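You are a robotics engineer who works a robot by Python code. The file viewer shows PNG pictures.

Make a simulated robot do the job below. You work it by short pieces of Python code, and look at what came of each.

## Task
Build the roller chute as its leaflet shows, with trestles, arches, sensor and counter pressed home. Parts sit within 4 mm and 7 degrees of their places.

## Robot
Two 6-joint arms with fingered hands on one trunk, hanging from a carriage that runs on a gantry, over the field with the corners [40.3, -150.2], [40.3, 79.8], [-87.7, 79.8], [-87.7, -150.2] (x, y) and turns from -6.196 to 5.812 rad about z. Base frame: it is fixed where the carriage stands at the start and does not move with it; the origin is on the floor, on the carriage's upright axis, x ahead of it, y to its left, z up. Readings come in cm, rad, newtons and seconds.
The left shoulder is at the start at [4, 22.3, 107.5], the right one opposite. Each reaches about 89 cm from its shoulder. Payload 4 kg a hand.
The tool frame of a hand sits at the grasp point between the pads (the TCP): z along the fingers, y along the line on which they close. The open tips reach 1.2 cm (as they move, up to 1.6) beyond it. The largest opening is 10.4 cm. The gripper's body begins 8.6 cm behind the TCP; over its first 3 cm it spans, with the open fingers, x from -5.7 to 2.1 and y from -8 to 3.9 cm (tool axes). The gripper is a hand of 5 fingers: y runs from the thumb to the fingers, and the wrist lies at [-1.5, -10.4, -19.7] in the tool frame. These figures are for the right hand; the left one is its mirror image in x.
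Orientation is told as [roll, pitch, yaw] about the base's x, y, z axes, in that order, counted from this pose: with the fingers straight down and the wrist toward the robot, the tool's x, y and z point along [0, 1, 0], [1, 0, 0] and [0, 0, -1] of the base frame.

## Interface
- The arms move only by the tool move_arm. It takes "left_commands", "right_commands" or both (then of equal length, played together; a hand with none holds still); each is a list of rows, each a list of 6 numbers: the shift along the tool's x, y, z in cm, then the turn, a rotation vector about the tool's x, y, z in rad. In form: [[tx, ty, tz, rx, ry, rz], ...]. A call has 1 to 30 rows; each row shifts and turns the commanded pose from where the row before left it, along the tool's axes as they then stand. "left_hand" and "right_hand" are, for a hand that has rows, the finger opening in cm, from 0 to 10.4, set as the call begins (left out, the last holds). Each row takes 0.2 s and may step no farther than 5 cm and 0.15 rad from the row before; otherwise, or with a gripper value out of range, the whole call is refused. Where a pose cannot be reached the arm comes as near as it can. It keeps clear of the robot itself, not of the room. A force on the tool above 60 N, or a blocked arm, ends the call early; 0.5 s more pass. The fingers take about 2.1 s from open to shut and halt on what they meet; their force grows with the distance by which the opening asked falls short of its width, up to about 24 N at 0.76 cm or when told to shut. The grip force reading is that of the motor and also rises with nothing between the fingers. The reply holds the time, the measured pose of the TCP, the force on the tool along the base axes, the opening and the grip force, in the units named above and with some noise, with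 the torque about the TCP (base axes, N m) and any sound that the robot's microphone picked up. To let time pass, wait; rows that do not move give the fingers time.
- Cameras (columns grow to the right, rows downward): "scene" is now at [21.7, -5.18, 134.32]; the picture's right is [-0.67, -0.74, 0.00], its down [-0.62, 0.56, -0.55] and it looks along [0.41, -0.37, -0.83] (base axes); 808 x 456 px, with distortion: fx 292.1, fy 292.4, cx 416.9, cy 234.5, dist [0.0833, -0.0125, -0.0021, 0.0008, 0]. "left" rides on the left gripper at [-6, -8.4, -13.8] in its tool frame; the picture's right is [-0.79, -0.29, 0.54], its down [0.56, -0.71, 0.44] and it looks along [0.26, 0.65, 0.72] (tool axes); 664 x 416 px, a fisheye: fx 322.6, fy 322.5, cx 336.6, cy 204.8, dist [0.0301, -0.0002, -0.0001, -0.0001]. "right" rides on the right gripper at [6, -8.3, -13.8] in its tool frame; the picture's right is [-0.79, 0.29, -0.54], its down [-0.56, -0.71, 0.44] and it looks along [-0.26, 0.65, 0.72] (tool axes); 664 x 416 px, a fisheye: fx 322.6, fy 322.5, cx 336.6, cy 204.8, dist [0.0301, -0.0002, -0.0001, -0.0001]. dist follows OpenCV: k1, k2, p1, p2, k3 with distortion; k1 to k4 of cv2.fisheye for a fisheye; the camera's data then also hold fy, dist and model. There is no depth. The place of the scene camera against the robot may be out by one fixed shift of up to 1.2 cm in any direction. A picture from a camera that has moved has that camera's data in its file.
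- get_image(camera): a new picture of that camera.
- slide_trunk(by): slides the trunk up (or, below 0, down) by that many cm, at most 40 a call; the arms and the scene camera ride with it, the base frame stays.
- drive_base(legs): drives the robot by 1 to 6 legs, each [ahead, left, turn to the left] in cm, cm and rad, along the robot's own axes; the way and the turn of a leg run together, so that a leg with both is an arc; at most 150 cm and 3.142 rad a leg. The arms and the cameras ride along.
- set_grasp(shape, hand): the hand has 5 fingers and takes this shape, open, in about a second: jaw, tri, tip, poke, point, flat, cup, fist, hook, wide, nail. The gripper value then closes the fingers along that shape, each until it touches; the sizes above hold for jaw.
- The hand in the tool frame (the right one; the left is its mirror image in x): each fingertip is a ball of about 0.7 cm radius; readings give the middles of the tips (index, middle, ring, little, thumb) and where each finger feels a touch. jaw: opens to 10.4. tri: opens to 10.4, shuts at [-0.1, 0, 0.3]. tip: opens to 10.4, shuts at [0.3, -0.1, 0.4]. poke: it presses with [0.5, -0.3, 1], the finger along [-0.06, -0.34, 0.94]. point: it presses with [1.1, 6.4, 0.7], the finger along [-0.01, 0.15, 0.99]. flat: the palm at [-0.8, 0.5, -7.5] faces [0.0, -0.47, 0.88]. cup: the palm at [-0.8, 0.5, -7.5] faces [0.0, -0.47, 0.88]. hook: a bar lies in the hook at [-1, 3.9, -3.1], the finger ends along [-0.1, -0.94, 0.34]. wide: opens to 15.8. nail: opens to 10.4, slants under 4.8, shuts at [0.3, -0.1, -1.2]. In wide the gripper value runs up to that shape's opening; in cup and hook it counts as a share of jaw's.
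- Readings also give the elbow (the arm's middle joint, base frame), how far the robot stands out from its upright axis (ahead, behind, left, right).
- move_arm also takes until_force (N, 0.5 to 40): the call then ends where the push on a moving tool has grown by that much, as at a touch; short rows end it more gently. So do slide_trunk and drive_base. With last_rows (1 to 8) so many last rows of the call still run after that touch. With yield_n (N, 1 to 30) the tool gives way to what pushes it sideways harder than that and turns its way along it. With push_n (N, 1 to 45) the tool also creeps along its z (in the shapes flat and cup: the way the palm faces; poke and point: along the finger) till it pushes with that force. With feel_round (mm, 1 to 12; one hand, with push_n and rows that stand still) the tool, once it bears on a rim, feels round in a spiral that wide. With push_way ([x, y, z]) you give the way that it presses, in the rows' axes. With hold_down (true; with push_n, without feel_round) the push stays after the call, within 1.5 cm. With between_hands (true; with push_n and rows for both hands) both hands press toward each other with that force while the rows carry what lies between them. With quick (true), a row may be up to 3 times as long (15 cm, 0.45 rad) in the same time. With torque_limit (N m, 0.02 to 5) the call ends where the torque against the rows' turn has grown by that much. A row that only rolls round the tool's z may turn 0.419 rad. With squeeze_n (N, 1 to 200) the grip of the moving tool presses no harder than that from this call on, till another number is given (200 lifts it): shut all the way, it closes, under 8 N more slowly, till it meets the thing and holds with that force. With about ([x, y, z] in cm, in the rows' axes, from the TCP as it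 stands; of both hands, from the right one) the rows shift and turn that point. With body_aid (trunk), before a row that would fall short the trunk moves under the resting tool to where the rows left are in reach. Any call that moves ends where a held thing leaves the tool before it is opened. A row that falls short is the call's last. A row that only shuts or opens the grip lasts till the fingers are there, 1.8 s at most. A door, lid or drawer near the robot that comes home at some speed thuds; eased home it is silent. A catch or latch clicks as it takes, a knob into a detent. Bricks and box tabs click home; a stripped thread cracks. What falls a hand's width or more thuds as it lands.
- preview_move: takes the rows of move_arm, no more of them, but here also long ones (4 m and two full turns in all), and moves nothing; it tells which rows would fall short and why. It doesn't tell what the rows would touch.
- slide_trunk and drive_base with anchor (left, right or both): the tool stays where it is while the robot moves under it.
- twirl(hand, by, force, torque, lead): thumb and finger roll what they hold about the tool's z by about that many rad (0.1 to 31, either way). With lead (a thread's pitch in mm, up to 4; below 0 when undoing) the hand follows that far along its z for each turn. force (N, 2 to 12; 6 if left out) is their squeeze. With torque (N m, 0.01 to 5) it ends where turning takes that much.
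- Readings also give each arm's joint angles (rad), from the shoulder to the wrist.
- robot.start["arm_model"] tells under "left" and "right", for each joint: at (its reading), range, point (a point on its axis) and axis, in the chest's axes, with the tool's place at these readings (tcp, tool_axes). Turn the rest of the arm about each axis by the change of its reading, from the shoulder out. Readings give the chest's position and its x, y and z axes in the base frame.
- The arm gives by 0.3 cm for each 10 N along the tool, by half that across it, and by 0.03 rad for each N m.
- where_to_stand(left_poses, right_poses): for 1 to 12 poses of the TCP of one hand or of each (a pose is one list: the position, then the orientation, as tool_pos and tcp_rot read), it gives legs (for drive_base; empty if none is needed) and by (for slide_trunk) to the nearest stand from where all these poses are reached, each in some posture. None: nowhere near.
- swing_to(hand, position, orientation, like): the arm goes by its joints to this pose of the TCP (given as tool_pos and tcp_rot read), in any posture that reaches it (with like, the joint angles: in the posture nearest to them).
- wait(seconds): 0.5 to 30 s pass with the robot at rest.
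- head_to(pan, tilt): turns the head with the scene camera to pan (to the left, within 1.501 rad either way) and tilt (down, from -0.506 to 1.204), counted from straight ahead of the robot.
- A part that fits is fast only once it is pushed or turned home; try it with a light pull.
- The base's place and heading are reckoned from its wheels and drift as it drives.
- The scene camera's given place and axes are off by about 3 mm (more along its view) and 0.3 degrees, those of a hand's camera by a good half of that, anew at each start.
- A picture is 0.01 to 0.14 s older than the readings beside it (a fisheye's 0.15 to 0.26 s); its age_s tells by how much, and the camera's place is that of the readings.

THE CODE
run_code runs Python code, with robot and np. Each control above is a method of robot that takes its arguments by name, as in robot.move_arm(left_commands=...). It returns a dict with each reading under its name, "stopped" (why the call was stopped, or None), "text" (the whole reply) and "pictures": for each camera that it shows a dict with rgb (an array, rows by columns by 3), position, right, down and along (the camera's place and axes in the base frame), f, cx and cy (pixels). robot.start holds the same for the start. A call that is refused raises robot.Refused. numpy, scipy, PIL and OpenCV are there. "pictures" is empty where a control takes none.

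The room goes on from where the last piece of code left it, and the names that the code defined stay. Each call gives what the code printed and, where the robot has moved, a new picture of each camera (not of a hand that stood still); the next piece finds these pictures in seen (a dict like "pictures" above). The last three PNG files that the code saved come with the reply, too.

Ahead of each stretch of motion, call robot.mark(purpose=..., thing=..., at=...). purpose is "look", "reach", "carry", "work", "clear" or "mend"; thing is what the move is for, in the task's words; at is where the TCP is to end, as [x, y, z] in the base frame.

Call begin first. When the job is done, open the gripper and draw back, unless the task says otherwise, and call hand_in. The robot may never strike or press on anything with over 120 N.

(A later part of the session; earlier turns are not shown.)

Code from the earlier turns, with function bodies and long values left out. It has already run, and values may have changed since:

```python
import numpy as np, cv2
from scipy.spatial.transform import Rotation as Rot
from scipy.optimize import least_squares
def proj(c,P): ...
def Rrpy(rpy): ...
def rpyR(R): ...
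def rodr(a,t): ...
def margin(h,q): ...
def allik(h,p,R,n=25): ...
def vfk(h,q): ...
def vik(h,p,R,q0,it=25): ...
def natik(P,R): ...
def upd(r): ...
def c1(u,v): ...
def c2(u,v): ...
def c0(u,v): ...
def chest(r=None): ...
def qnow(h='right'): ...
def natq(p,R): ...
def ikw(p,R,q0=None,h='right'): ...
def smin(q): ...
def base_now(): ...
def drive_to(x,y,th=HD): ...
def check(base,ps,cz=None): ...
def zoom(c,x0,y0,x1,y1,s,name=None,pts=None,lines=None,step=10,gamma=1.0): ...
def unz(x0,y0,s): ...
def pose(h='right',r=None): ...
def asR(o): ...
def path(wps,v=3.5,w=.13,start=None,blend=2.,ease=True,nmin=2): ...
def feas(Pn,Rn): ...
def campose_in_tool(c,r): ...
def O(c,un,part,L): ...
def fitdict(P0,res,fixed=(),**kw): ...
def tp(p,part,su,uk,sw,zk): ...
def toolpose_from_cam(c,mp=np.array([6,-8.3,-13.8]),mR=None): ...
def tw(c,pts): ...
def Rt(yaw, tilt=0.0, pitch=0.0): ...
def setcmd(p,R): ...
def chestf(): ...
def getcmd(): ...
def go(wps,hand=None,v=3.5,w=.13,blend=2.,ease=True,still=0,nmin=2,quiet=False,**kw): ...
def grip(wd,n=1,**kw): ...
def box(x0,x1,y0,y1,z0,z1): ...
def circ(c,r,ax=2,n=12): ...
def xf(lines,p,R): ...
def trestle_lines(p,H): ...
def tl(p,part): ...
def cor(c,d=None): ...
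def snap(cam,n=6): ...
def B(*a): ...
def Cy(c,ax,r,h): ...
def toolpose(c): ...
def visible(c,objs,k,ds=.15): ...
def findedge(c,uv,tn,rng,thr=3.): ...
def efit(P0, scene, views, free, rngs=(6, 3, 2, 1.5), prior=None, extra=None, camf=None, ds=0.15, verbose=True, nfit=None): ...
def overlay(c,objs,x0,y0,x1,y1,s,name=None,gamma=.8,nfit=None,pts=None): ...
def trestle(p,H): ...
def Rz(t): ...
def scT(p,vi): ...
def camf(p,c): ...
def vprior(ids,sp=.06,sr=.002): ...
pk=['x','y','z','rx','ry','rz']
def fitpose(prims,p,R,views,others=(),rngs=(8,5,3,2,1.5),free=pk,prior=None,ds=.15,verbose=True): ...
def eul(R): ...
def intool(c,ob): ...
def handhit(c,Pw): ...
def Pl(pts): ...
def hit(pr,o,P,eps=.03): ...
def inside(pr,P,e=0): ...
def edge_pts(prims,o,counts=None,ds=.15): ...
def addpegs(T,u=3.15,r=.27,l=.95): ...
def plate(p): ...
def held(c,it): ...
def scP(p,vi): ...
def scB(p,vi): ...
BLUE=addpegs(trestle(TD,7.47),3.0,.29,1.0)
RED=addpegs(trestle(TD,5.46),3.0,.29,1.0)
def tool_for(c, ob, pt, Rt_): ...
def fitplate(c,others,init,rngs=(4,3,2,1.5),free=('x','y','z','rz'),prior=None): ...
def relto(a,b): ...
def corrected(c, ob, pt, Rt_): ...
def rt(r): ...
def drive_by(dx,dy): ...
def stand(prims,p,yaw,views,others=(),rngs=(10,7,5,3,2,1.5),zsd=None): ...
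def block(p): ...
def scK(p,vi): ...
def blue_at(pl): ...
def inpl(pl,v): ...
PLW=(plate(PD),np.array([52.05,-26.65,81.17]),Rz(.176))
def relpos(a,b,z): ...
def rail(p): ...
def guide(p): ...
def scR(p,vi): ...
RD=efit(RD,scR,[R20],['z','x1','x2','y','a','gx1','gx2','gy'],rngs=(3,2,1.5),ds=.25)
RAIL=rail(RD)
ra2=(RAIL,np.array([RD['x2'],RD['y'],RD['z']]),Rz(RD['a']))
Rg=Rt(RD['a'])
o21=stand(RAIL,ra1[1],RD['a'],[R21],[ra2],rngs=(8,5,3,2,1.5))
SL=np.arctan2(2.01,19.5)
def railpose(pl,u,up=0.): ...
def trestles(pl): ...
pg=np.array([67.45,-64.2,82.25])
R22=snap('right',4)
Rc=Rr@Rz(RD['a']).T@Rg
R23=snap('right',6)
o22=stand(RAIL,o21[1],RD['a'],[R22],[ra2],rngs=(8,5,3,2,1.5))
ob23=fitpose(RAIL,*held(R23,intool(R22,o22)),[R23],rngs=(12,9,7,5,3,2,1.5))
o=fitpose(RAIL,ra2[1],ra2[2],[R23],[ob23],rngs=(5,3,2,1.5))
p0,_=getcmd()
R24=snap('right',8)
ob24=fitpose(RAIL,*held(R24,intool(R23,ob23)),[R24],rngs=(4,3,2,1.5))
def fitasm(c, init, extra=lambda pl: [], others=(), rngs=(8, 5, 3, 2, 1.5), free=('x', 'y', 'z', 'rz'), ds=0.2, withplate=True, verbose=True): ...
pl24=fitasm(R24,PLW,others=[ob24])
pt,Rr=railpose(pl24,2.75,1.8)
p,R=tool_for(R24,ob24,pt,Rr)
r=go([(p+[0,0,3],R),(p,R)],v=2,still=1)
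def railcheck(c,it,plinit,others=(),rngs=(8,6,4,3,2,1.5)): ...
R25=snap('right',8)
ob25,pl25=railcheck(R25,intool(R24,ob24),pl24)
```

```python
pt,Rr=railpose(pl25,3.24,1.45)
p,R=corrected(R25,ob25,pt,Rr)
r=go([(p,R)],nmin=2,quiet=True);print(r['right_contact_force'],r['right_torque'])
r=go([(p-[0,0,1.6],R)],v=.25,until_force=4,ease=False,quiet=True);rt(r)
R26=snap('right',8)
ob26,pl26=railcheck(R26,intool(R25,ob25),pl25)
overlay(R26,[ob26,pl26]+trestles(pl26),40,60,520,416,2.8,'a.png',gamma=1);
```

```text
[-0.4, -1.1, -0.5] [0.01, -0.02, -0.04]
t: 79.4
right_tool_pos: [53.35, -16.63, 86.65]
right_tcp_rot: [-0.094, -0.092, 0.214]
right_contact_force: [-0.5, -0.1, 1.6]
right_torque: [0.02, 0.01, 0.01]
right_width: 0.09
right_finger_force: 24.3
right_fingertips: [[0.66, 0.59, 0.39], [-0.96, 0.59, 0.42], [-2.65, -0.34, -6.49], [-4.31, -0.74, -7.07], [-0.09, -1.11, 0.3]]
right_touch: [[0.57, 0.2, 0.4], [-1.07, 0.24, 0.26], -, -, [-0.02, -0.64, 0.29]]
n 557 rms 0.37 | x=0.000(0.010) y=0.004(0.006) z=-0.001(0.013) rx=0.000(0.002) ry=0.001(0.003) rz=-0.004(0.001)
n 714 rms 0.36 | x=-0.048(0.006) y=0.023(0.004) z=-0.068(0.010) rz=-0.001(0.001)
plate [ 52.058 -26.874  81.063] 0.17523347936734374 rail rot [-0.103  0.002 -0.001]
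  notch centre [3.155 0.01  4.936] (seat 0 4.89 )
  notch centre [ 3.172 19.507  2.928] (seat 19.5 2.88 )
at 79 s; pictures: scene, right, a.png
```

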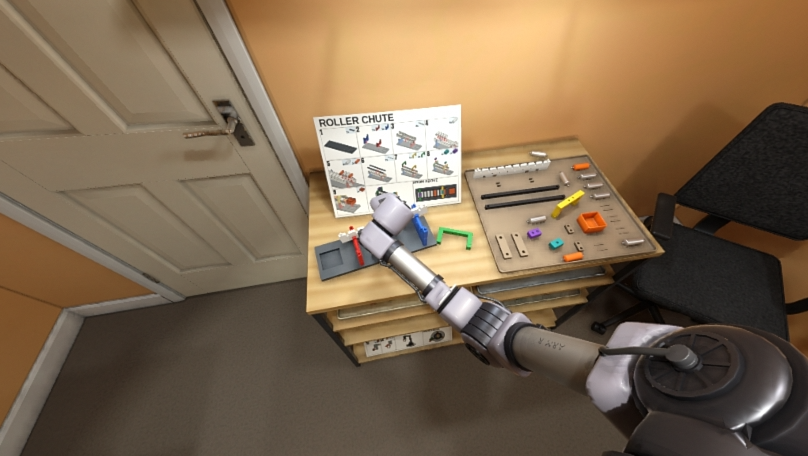

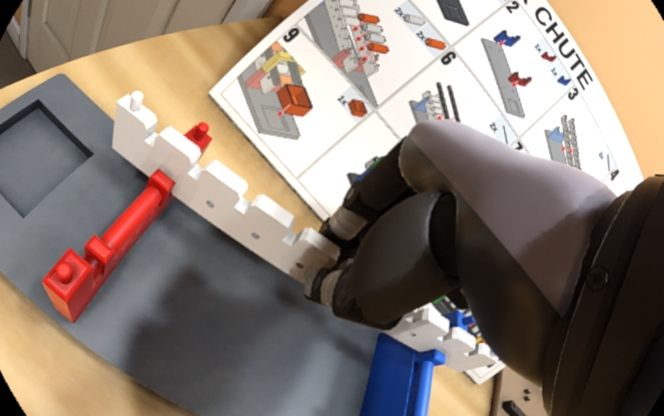

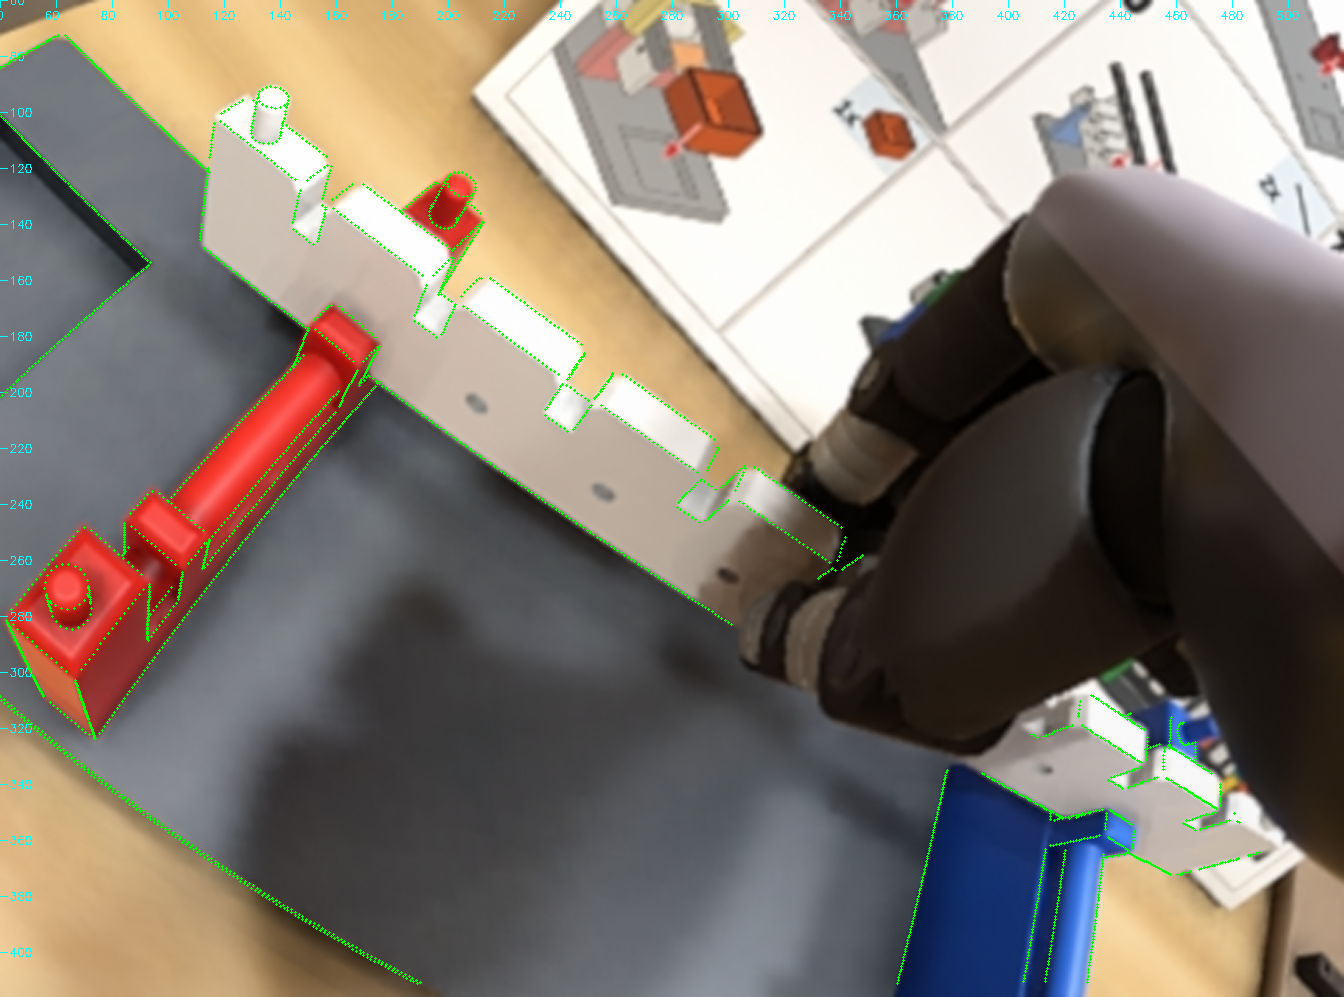

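```python
PLW=pl26
p,R=getcmd()
robot.mark(purpose='clear',thing='side rail',at=(p+[0,0,6.5]).tolist())
r=grip(2.6)
Rg=Rrpy([0,-.088,RD['a']])
r=go([(p+[0,0,3.5],R),(p+[0,0,6],Rg)],v=2.5)
R27=snap('right',6)
o=fitpose(RAIL,ob26[1],ob26[2],[R27],trestles(pl26),rngs=(5,3,2,1.5));pl=fitasm(R27,pl26,others=[o])
for s in (-1,1): print('  notch centre',pl[2].T@(inpl(o,[0,9.8*s,RD['nh']-.465])-pl[1]),relto(o,pl)[1])
robot.mark(purpose='reach',thing='second side rail',at=[72.4,-64.2,82.3])
r=drive_by(72.0-p[0],-64.2-p[1])
R28=snap('right',8)
o28=stand(RAIL,ra2[1],RD['a'],[R28],rngs=(8,5,3,2,1.5));print(o28[1],eul(o28[2]))
o=fitpose(RAIL,o28[1],o28[2],[R28],rngs=(3,2,1.5));print(o[1],eul(o[2]))
overlay(R28,[o28],100,60,460,380,3,'a.png',gamma=1.2);
```

```text
t=81.0; stopped=None; tool_pos=[53.24, -16.66, 86.61]; tcp_rot=[-0.095, -0.093, 0.214]; contact_force=[0.2, 0.0, -0.4]; torque=[0.01, -0.03, 0.0]; width=2.74; finger_force=0.1; robot x, y, heading=[-19.18, -25.8, 0.713]; chest position=[-19.14, -25.68, 131.28]
[[0.67, 2.01, 0.4], [-1.01, 1.94, 0.34], [-2.58, -0.8, -5.65], [-4.12, -0.88, -6.23], [0.04, -2.11, 0.38]] []
t=82.6; stopped=None; tool_pos=[53.28, -16.63, 92.52]; tcp_rot=[0.004, -0.086, -0.015]; contact_force=[-0.5, -0.2, 0.8]; torque=[0.0, -0.02, -0.02]; width=2.74; finger_force=0.1; robot x, y, heading=[-19.18, -25.81, 0.713]; chest position=[-19.14, -25.69, 131.28]
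n 546 rms 0.33 | x=0.095(0.011) y=-0.023(0.008) z=-0.145(0.025) rx=-0.006(0.003) ry=0.010(0.003) rz=0.001(0.001)
n 748 rms 0.37 | x=0.074(0.008) y=-0.020(0.005) z=0.041(0.015) rz=0.002(0.001)
  notch centre [3.177 0.001 4.789] [-0.107  0.013 -0.002]
  notch centre [ 3.195 19.489  2.701] [-0.107  0.013 -0.002]
t=85.5; stopped=None; tool_pos=[72.49, -65.13, 92.66]; tcp_rot=[0.004, -0.086, -0.015]; contact_force=[-0.2, -0.1, 1.0]; torque=[0.03, 0.02, 0.03]; width=2.74; finger_force=0.0; robot x, y, heading=[-0.16, -74.06, 0.707]; chest position=[0.12, -74.05, 131.26]
n 819 rms 0.32 | x=-0.002(0.010) y=-0.186(0.008) z=0.136(0.025) rz=-0.003(0.001)
[ 72.426 -64.429  80.265] [ 0.     0.    -0.017]
n 820 rms 0.32 | x=0.005(0.011) y=-0.005(0.008) z=-0.010(0.025) rx=-0.004(0.003) ry=-0.000(0.003) rz=-0.002(0.001)
[ 72.43  -64.433  80.255] [-0.004 -0.    -0.019]
at 85 s; pictures: scene, right, left, a.png
```

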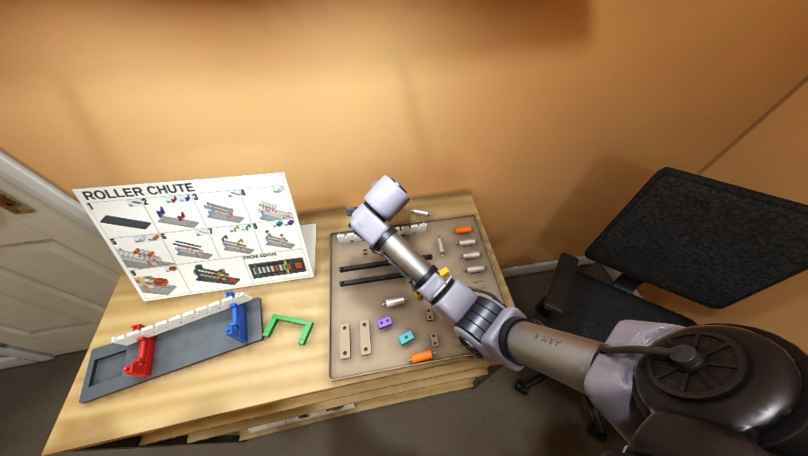

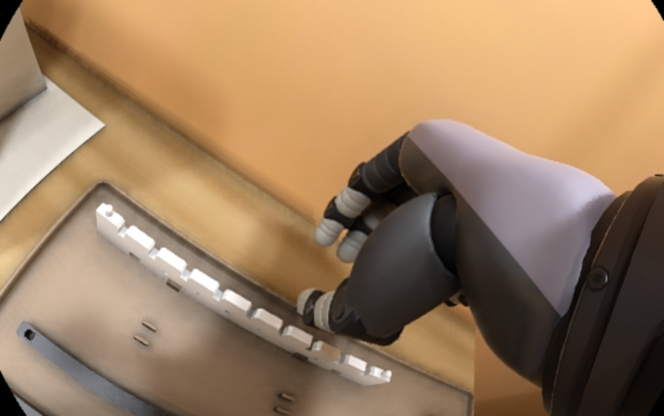

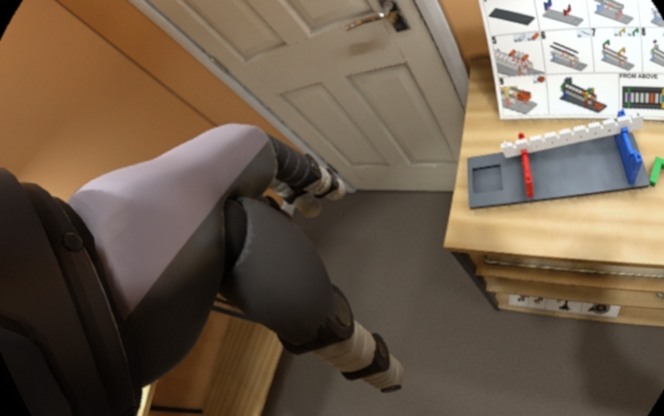

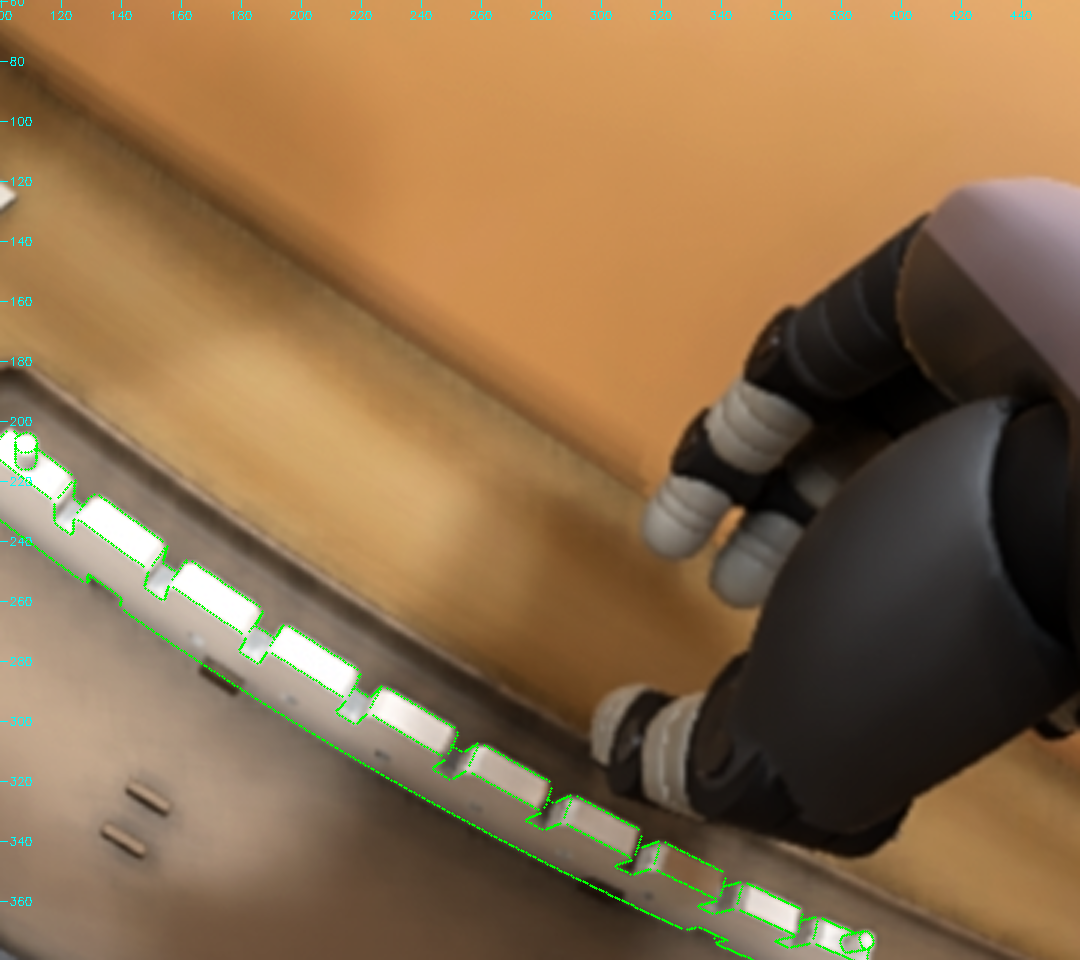

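```python
pg=np.array([72.42,-64.4,82.3])
r=go([(pg+[0,0,4],Rg),(pg+[0,0,1],Rg)],v=3)
r=go([(pg,Rg)],v=.5,until_force=6,ease=False)
r=grip(0)
pt,Rr=railpose(PLW,-3.21)
robot.mark(purpose='carry',thing='second side rail',at=(pt+[0,0,2.2]).tolist())
Rc=Rr@Rz(RD['a']-.03).T@Rg
r=go([(pg+[0,0,1.5],Rg)],v=.8,ease=False,until_force=15)
r=go([(pg+[0,0,6],Rg),(pg+[-2,0,12.5],Rc)],v=3)
print(r['right_fingertips'],r['right_touch'])
R29=snap('right',6)
ob29=fitpose(RAIL,*held(R29,intool(R23,ob23)),[R29],rngs=(12,9,7,5,3,2,1.5));print(ob29[1],eul(ob29[2]),eul(Rr))
overlay(R29,[ob29],100,40,520,416,3,'a.png',gamma=1.2);
```

```text
t=87.0; stopped=None; tool_pos=[72.51, -64.49, 83.17]; tcp_rot=[0.003, -0.086, -0.015]; contact_force=[-0.3, 0.1, 0.2]; torque=[0.02, 0.0, 0.0]; width=2.74; finger_force=0.1; robot x, y, heading=[-0.17, -74.03, 0.707]; chest position=[0.06, -73.99, 131.29]
t=88.0; stopped=None; tool_pos=[72.42, -64.44, 82.19]; tcp_rot=[0.003, -0.086, -0.015]; contact_force=[-0.4, 0.1, -0.4]; torque=[-0.01, -0.02, 0.0]; width=2.74; finger_force=0.0; robot x, y, heading=[-0.17, -74.03, 0.707]; chest position=[0.05, -73.99, 131.29]
t=90.6; stopped=None; tool_pos=[72.28, -64.41, 82.23]; tcp_rot=[0.004, -0.086, -0.015]; contact_force=[-2.7, -0.3, 0.5]; torque=[0.0, 0.04, 0.02]; width=0.18; finger_force=23.4; robot x, y, heading=[-0.18, -74.03, 0.707]; chest position=[0.03, -73.98, 131.29]
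[[0.66, 0.53, 0.44], [-0.97, 0.57, 0.27], [-2.63, -0.51, -6.54], [-4.29, -0.8, -7.04], [0.02, -1.05, 0.2]] [('right_touch', [[0.61, 0.02, 0.22], [-0.91, 0.12, 0.26], None, None, [-0.02, -0.72, 0.25]])]
t=91.7; stopped=None; tool_pos=[72.41, -64.54, 83.84]; tcp_rot=[0.003, -0.086, -0.015]; contact_force=[-0.3, 0.3, -1.0]; torque=[0.0, -0.01, -0.02]; width=0.18; finger_force=23.9; robot x, y, heading=[-0.17, -74.03, 0.707]; chest position=[0.05, -73.99, 131.29]
t=93.1; stopped=None; tool_pos=[70.46, -64.58, 94.64]; tcp_rot=[-0.107, -0.088, 0.218]; contact_force=[0.4, 0.8, -0.3]; torque=[0.02, -0.01, 0.01]; width=0.19; finger_force=23.9; robot x, y, heading=[-0.17, -74.03, 0.707]; chest position=[0.05, -73.99, 131.29]
[[0.66, 0.53, 0.44], [-0.96, 0.5, 0.28], [-2.66, -0.44, -6.57], [-4.35, -0.65, -7.01], [0.12, -1.15, 0.26]] [[0.58, 0.25, 0.43], [-0.97, -0.02, 0.29], None, None, [0.07, -0.67, 0.35]]
n 509 rms 0.49 | x=0.247(0.019) y=0.268(0.009) z=-0.627(0.021) rx=0.034(0.002) ry=0.048(0.004) rz=-0.066(0.002)
[ 70.85  -64.413  92.133] [-0.082  0.05   0.13 ] [-0.103  0.     0.175]
at 93 s; pictures: scene, right, a.png
```

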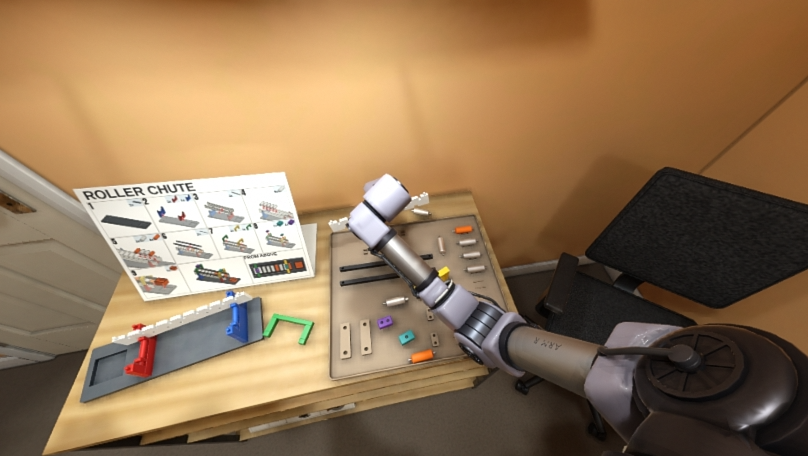

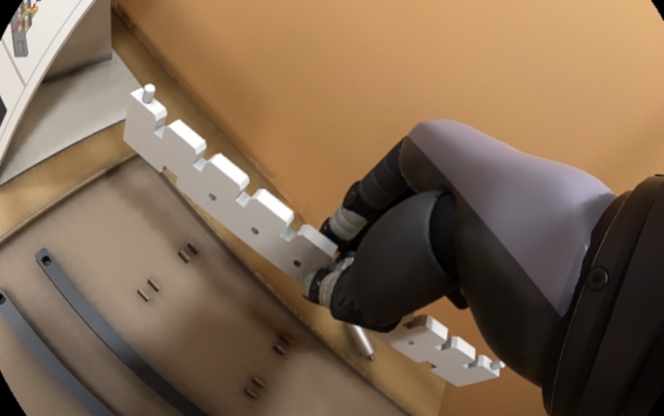

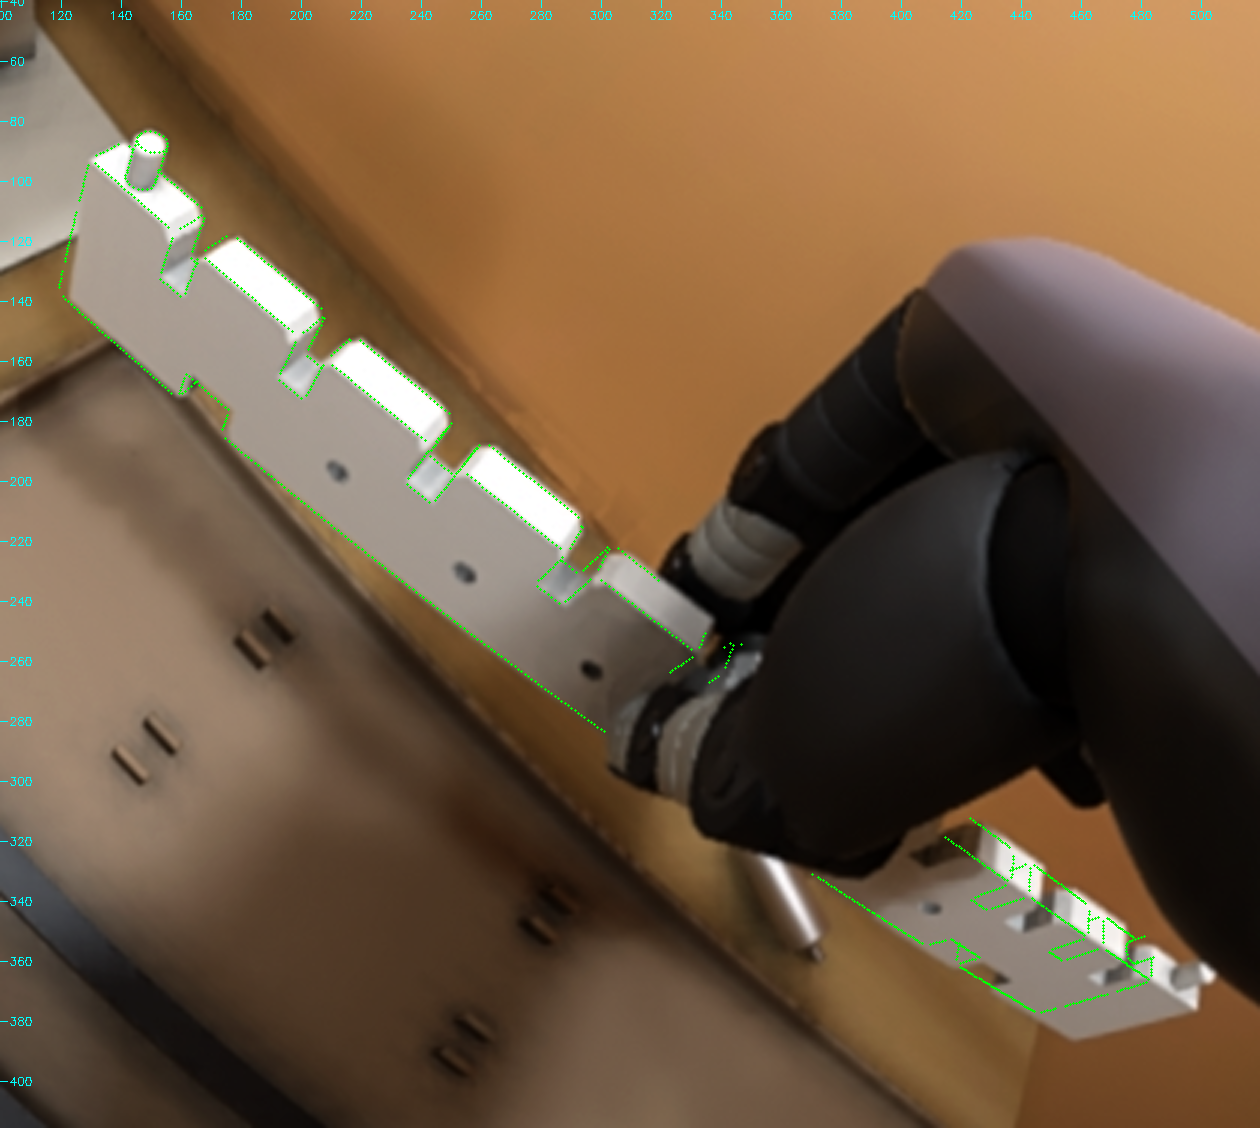

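```python
def pnp(c,prims,p,R,pairs,free=pk):
    c=cor(c)
    def mk(x):
        q=dict(zip(free,x));g=lambda k:q.get(k,0.)
        return np.array(p)+[g('x'),g('y'),g('z')],Rot.from_rotvec([g('rx'),g('ry'),g('rz')]).as_matrix()@R
    def res(x):
        pp,RR=mk(x);return np.r_[(proj(c,np.array([a for a,b in pairs],float)@RR.T+pp)-np.array([b for a,b in pairs])).ravel(),.3*x]
    s=least_squares(res,np.zeros(len(free)));print('pnp max err %.1f'%np.abs(s.fun).max());return (prims,)+mk(s.x)
u=unz(100,40,3);t_,L_,H_=RD['t'],RD['L'],RD['H'];pgz=H_+RD['ph']
o=pnp(R29,RAIL,ob29[1],ob29[2],[((0,RD['pg'],pgz),u(150,143)),((0,-RD['pg'],pgz),u(1208,972)),((-t_,L_,0),u(68,297)),((-t_,-L_,0),u(1076,1039)),((-t_,-L_,H_),u(1199,1009)),((-t_,L_,H_),u(91,162))])
ob29=fitpose(RAIL,o[1],o[2],[R29],rngs=(4,3,2,1.5));print(ob29[1],eul(ob29[2]),eul(Rr))
overlay(R29,[ob29],100,40,520,416,3,'a.png',gamma=1.2);
```

```text
pnp max err 0.9
n 613 rms 0.35 | x=-0.031(0.010) y=0.129(0.007) z=-0.089(0.012) rx=-0.013(0.001) ry=0.024(0.003) rz=-0.013(0.001)
[ 70.434 -64.551  92.736] [-0.132  0.028  0.089] [-0.103  0.     0.175]
at 93 s; pictures: a.png
```

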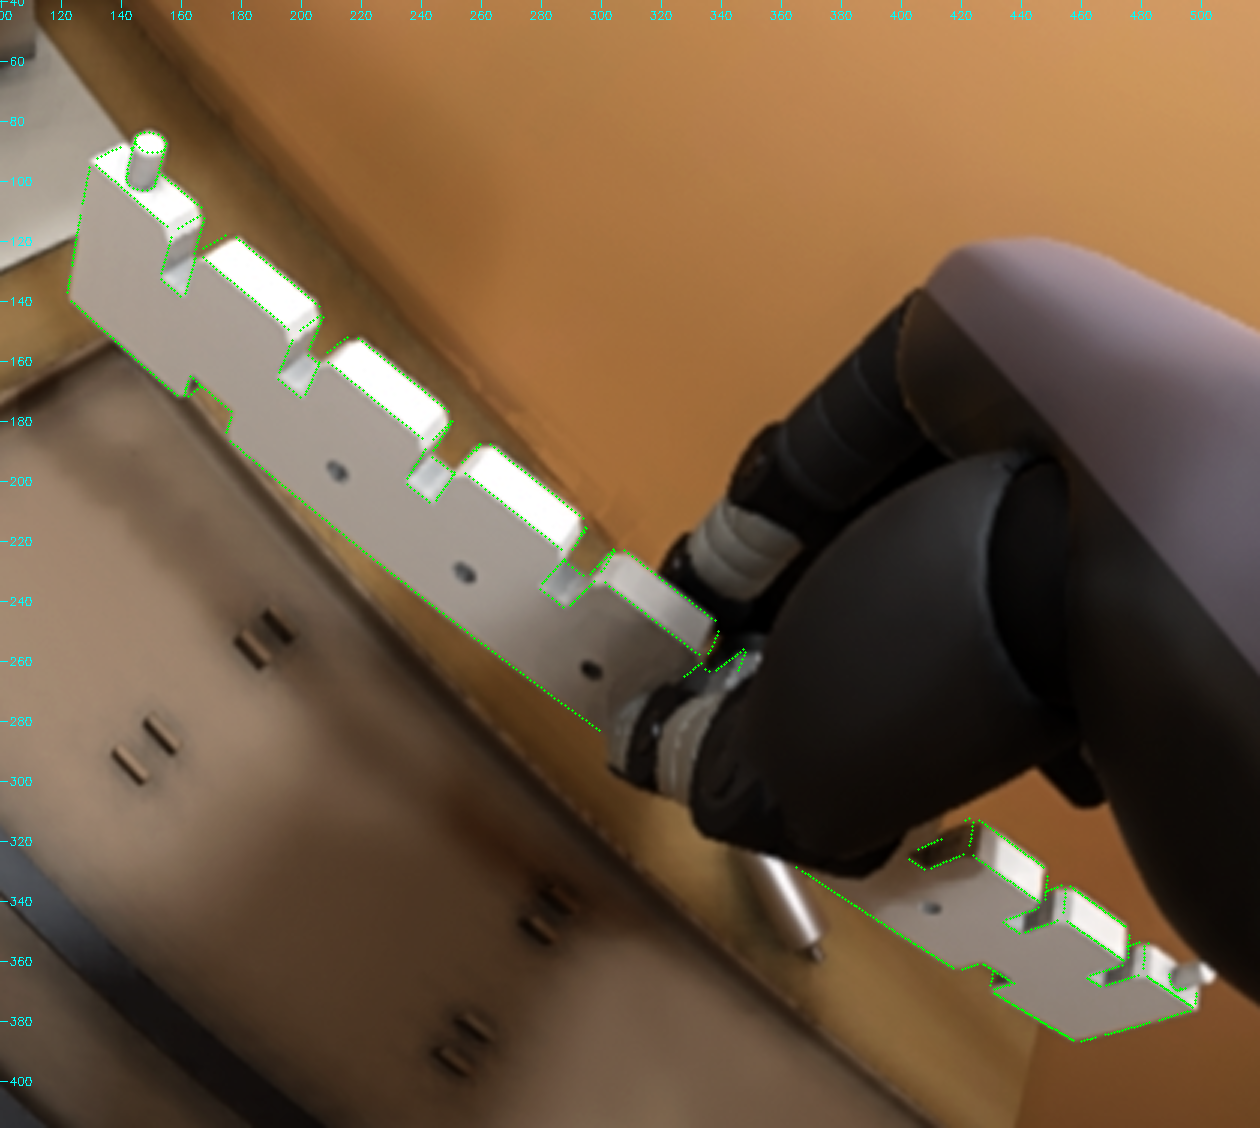

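```python
pt,Rr=railpose(PLW,-2.7)
p,R=corrected(R29,ob29,ob29[1]+[-2.5,0,1],Rr)
r=go([(p,R)],v=2,w=.06)
r=drive_by(pt[0]-p[0],pt[1]-p[1])
R30=snap('right',8)
def rails(pl,us=(3.19,-3.19)): return [(RAIL,)+railpose(pl,u_,-.03) for u_ in us]
def railcheck(c,it,plinit,rngs=(8,6,4,3,2,1.5)):
    ob=fitpose(RAIL,*held(c,it),[c],rngs=rngs)
    pl=fitasm(c,plinit,others=[ob]+rails(plinit,(3.19,)))
    print('plate',pl[1],eul(pl[2])[2],'rail rot',relto(ob,pl)[1])
    for s in (-1,1): print('  notch centre',pl[2].T@(inpl(ob,[0,9.8*s,RD['nh']-.465])-pl[1]),'(seat',[0,19.5][s>0],[4.89,2.88][s>0],')')
    return ob,pl
ob30,pl30=railcheck(R30,intool(R29,ob29),PLW)
overlay(R30,[ob30,pl30]+trestles(pl30)+rails(pl30,(3.19,)),0,60,520,416,2.6,'a.png',gamma=1);
```

```text
t=94.1; stopped=None; tool_pos=[67.98, -64.59, 95.73]; tcp_rot=[-0.076, -0.114, 0.297]; contact_force=[0.7, -0.1, -1.5]; torque=[-0.01, -0.02, -0.03]; width=0.2; finger_force=23.9; robot x, y, heading=[-0.17, -74.03, 0.707]; chest position=[0.06, -73.99, 131.29]
t=97.1; stopped=None; tool_pos=[48.12, -19.01, 95.71]; tcp_rot=[-0.078, -0.114, 0.293]; contact_force=[-0.3, 0.5, -0.1]; torque=[0.01, 0.0, 0.0]; width=0.19; finger_force=23.9; robot x, y, heading=[-19.67, -28.15, 0.702]; chest position=[-19.88, -28.14, 131.24]
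n 579 rms 0.36 | x=0.018(0.011) y=0.001(0.006) z=-0.009(0.012) rx=0.018(0.001) ry=0.008(0.003) rz=0.033(0.001)
n 1056 rms 0.29 | x=0.144(0.005) y=-0.049(0.005) z=0.262(0.012) rz=0.001(0.000)
plate [ 52.207 -26.922  81.326] 0.17574352984959624 rail rot [-0.081  0.008  0.025]
  notch centre [-2.243 -1.104 13.534] (seat 0 4.89 )
  notch centre [-2.753 18.425 11.946] (seat 19.5 2.88 )
at 97 s; pictures: scene, right, left, a.png
```

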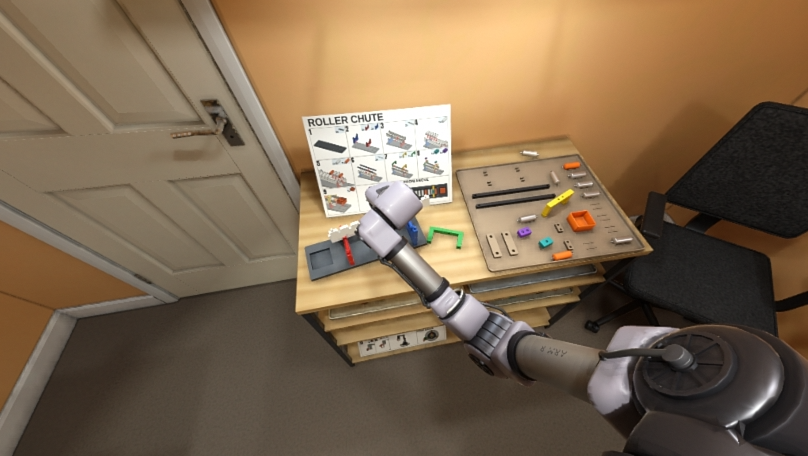

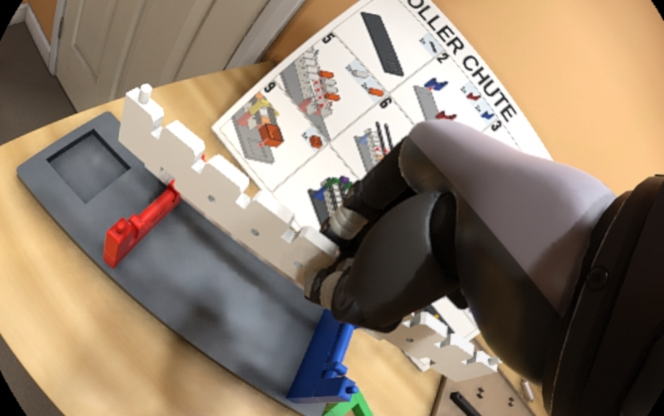

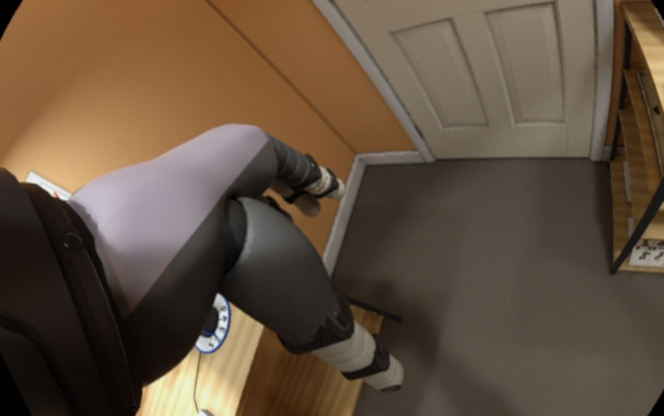

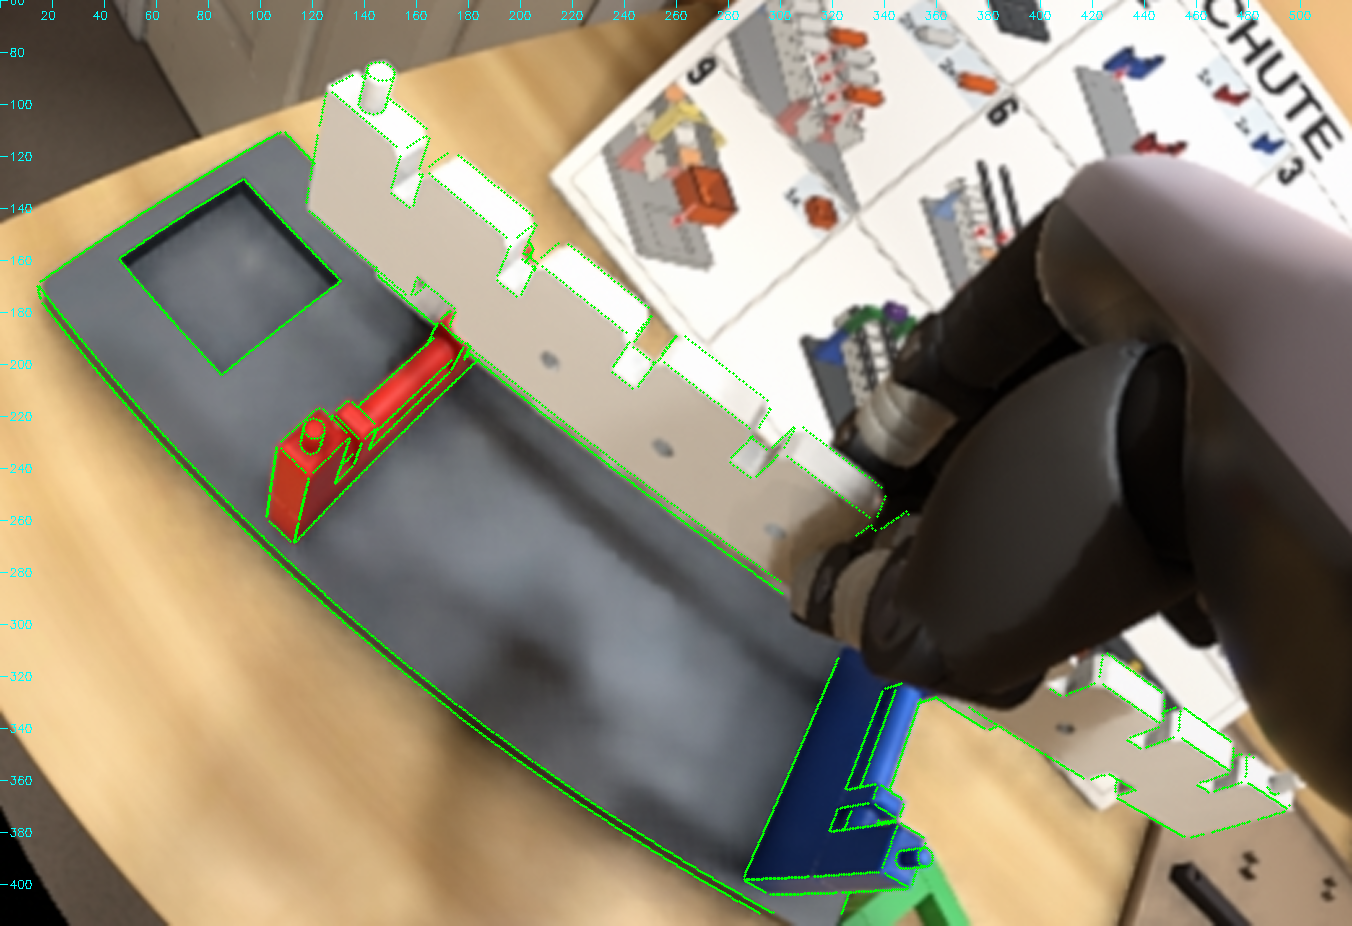

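```python
pt,Rr=railpose(pl30,-2.65,1.8)
p,R=tool_for(R30,ob30,pt,Rr);print(p,rpyR(R))
r=go([(p+[0,0,3.5],R),(p,R)],v=2,still=1)
R31=snap('right',8)
ob31,pl31=railcheck(R31,intool(R30,ob30),pl30)
overlay(R31,[ob31,pl31]+trestles(pl31)+rails(pl31,(3.19,)),40,60,520,416,2.8,'a.png',gamma=1);
```

```text
[ 47.839 -17.705  88.74 ] [-0.099 -0.122  0.271]
t=98.5; stopped=None; tool_pos=[47.74, -17.47, 88.49]; tcp_rot=[-0.102, -0.125, 0.276]; contact_force=[0.2, -0.1, -0.5]; torque=[0.02, -0.01, -0.02]; width=0.19; finger_force=24.5; robot x, y, heading=[-19.69, -28.11, 0.702]; chest position=[-19.86, -27.99, 131.3]
n 586 rms 0.36 | x=-0.008(0.010) y=-0.007(0.006) z=0.012(0.012) rx=0.000(0.001) ry=-0.000(0.003) rz=0.001(0.001)
n 926 rms 0.30 | x=-0.001(0.005) y=0.124(0.005) z=-0.193(0.010) rz=-0.001(0.000)
plate [ 52.194 -26.8    81.132] 0.17456079407936081 rail rot [-0.105 -0.002  0.005]
  notch centre [-2.473  0.105  6.783] (seat 0 4.89 )
  notch centre [-2.564 19.597  4.727] (seat 19.5 2.88 )
at 99 s; pictures: scene, right, a.png
```

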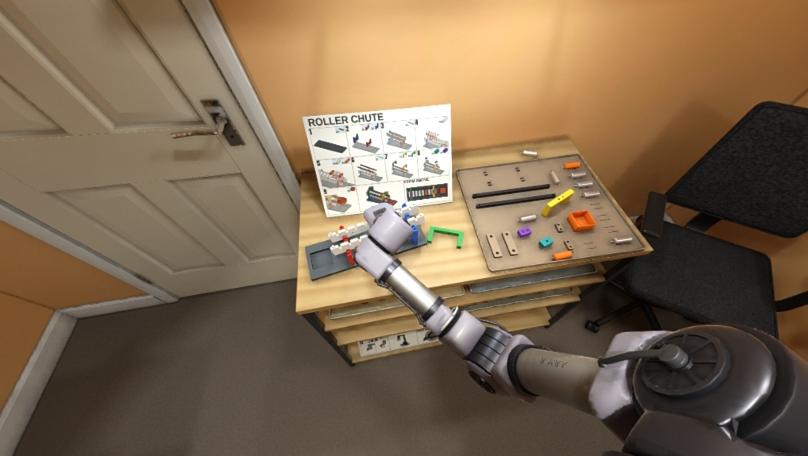

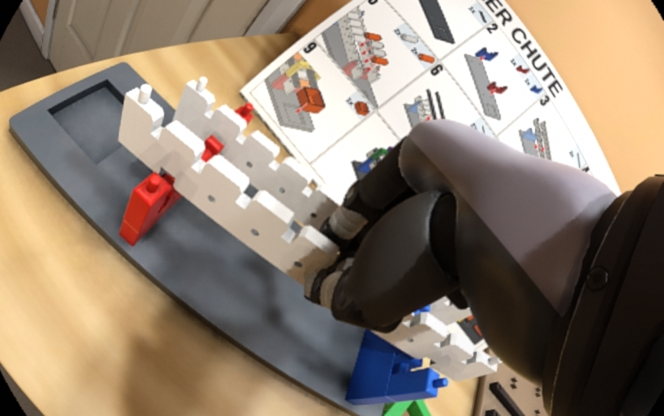

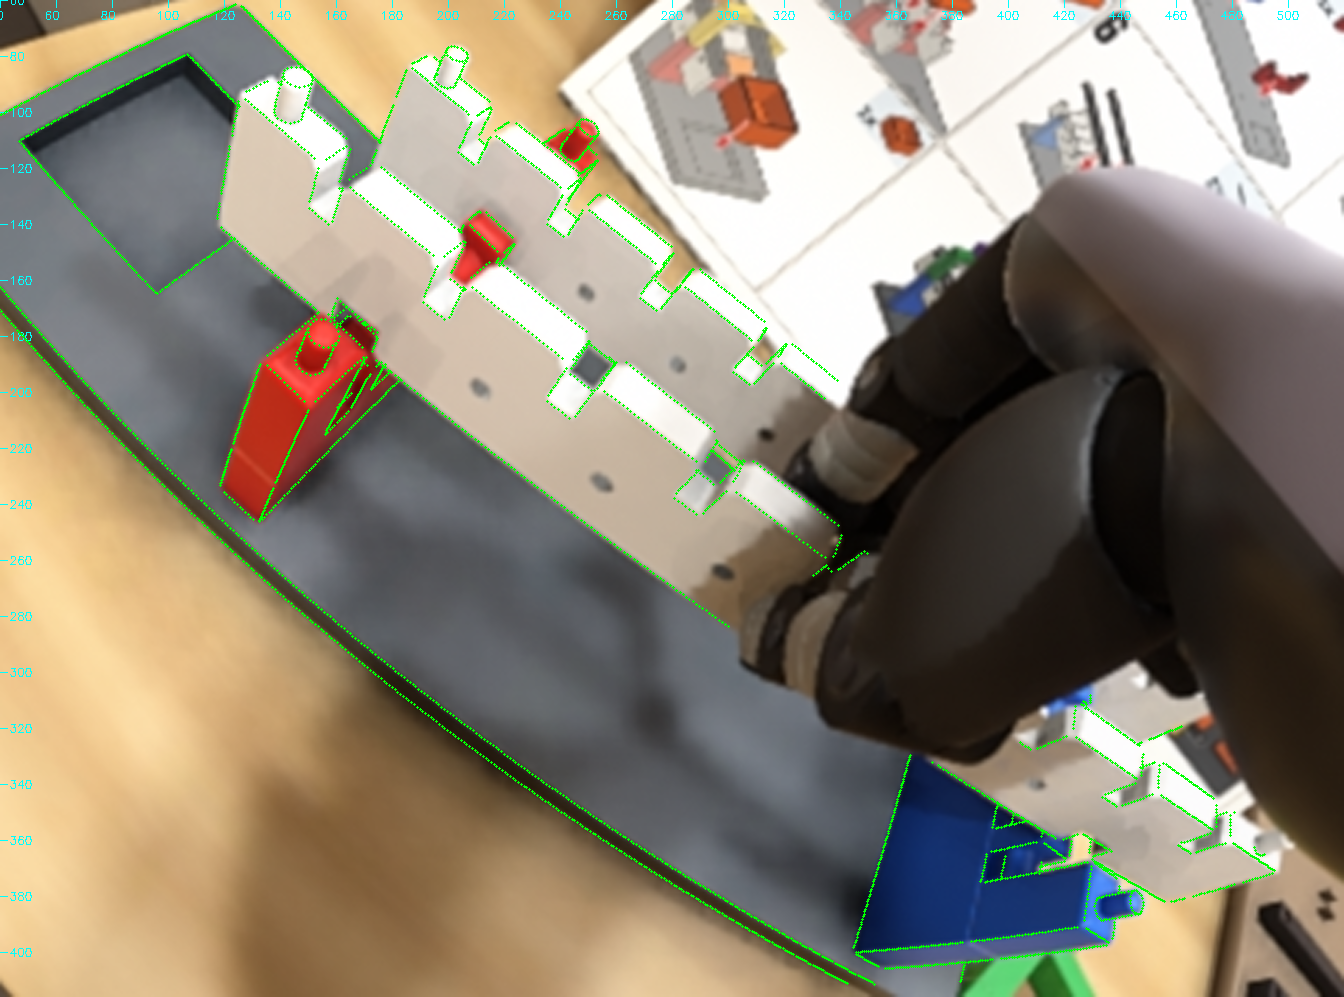

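```python
pt,Rr=railpose(pl31,-3.24,1.45)
p,R=corrected(R31,ob31,pt,Rr)
r=go([(p,R)],nmin=2,quiet=True);print(r['right_contact_force'],r['right_torque'])
r=go([(p-[0,0,1.65],R)],v=.25,until_force=4,ease=False,quiet=True);rt(r)
R32=snap('right',8)
ob32,pl32=railcheck(R32,intool(R31,ob31),pl31)
overlay(R32,[ob32,pl32]+trestles(pl32)+rails(pl32,(3.19,)),40,40,520,416,2.8,'a.png',gamma=1);
```

```text
[1.4, 1.1, -1.0] [-0.01, -0.03, 0.02]
t: 100.9
right_tool_pos: [47.14, -17.77, 86.64]
right_tcp_rot: [-0.099, -0.118, 0.266]
right_contact_force: [-0.5, 0.2, 1.3]
right_torque: [-0.02, 0.03, 0.03]
right_width: 0.19
right_finger_force: 23.6
right_fingertips: [[0.66, 0.53, 0.44], [-0.92, 0.48, 0.37], [-2.66, -0.44, -6.57], [-4.35, -0.65, -7.01], [-0.04, -1.06, 0.17]]
right_touch: [[0.55, 0.24, 0.28], [-0.96, 0.15, 0.25], -, -, [-0.04, -0.71, 0.35]]
n 573 rms 0.39 | x=0.002(0.011) y=-0.018(0.006) z=-0.012(0.013) rx=0.001(0.001) ry=0.013(0.003) rz=0.002(0.001)
n 979 rms 0.29 | x=-0.144(0.005) y=-0.074(0.005) z=-0.044(0.009) rz=0.001(0.000)
plate [ 52.057 -26.873  81.089] 0.1752812278945982 rail rot [-0.099  0.017 -0.002]
  notch centre [-3.234 -0.006  4.861] (seat 0 4.89 )
  notch centre [-3.221 19.498  2.928] (seat 19.5 2.88 )
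at 101 s; pictures: scene, right, a.png
```

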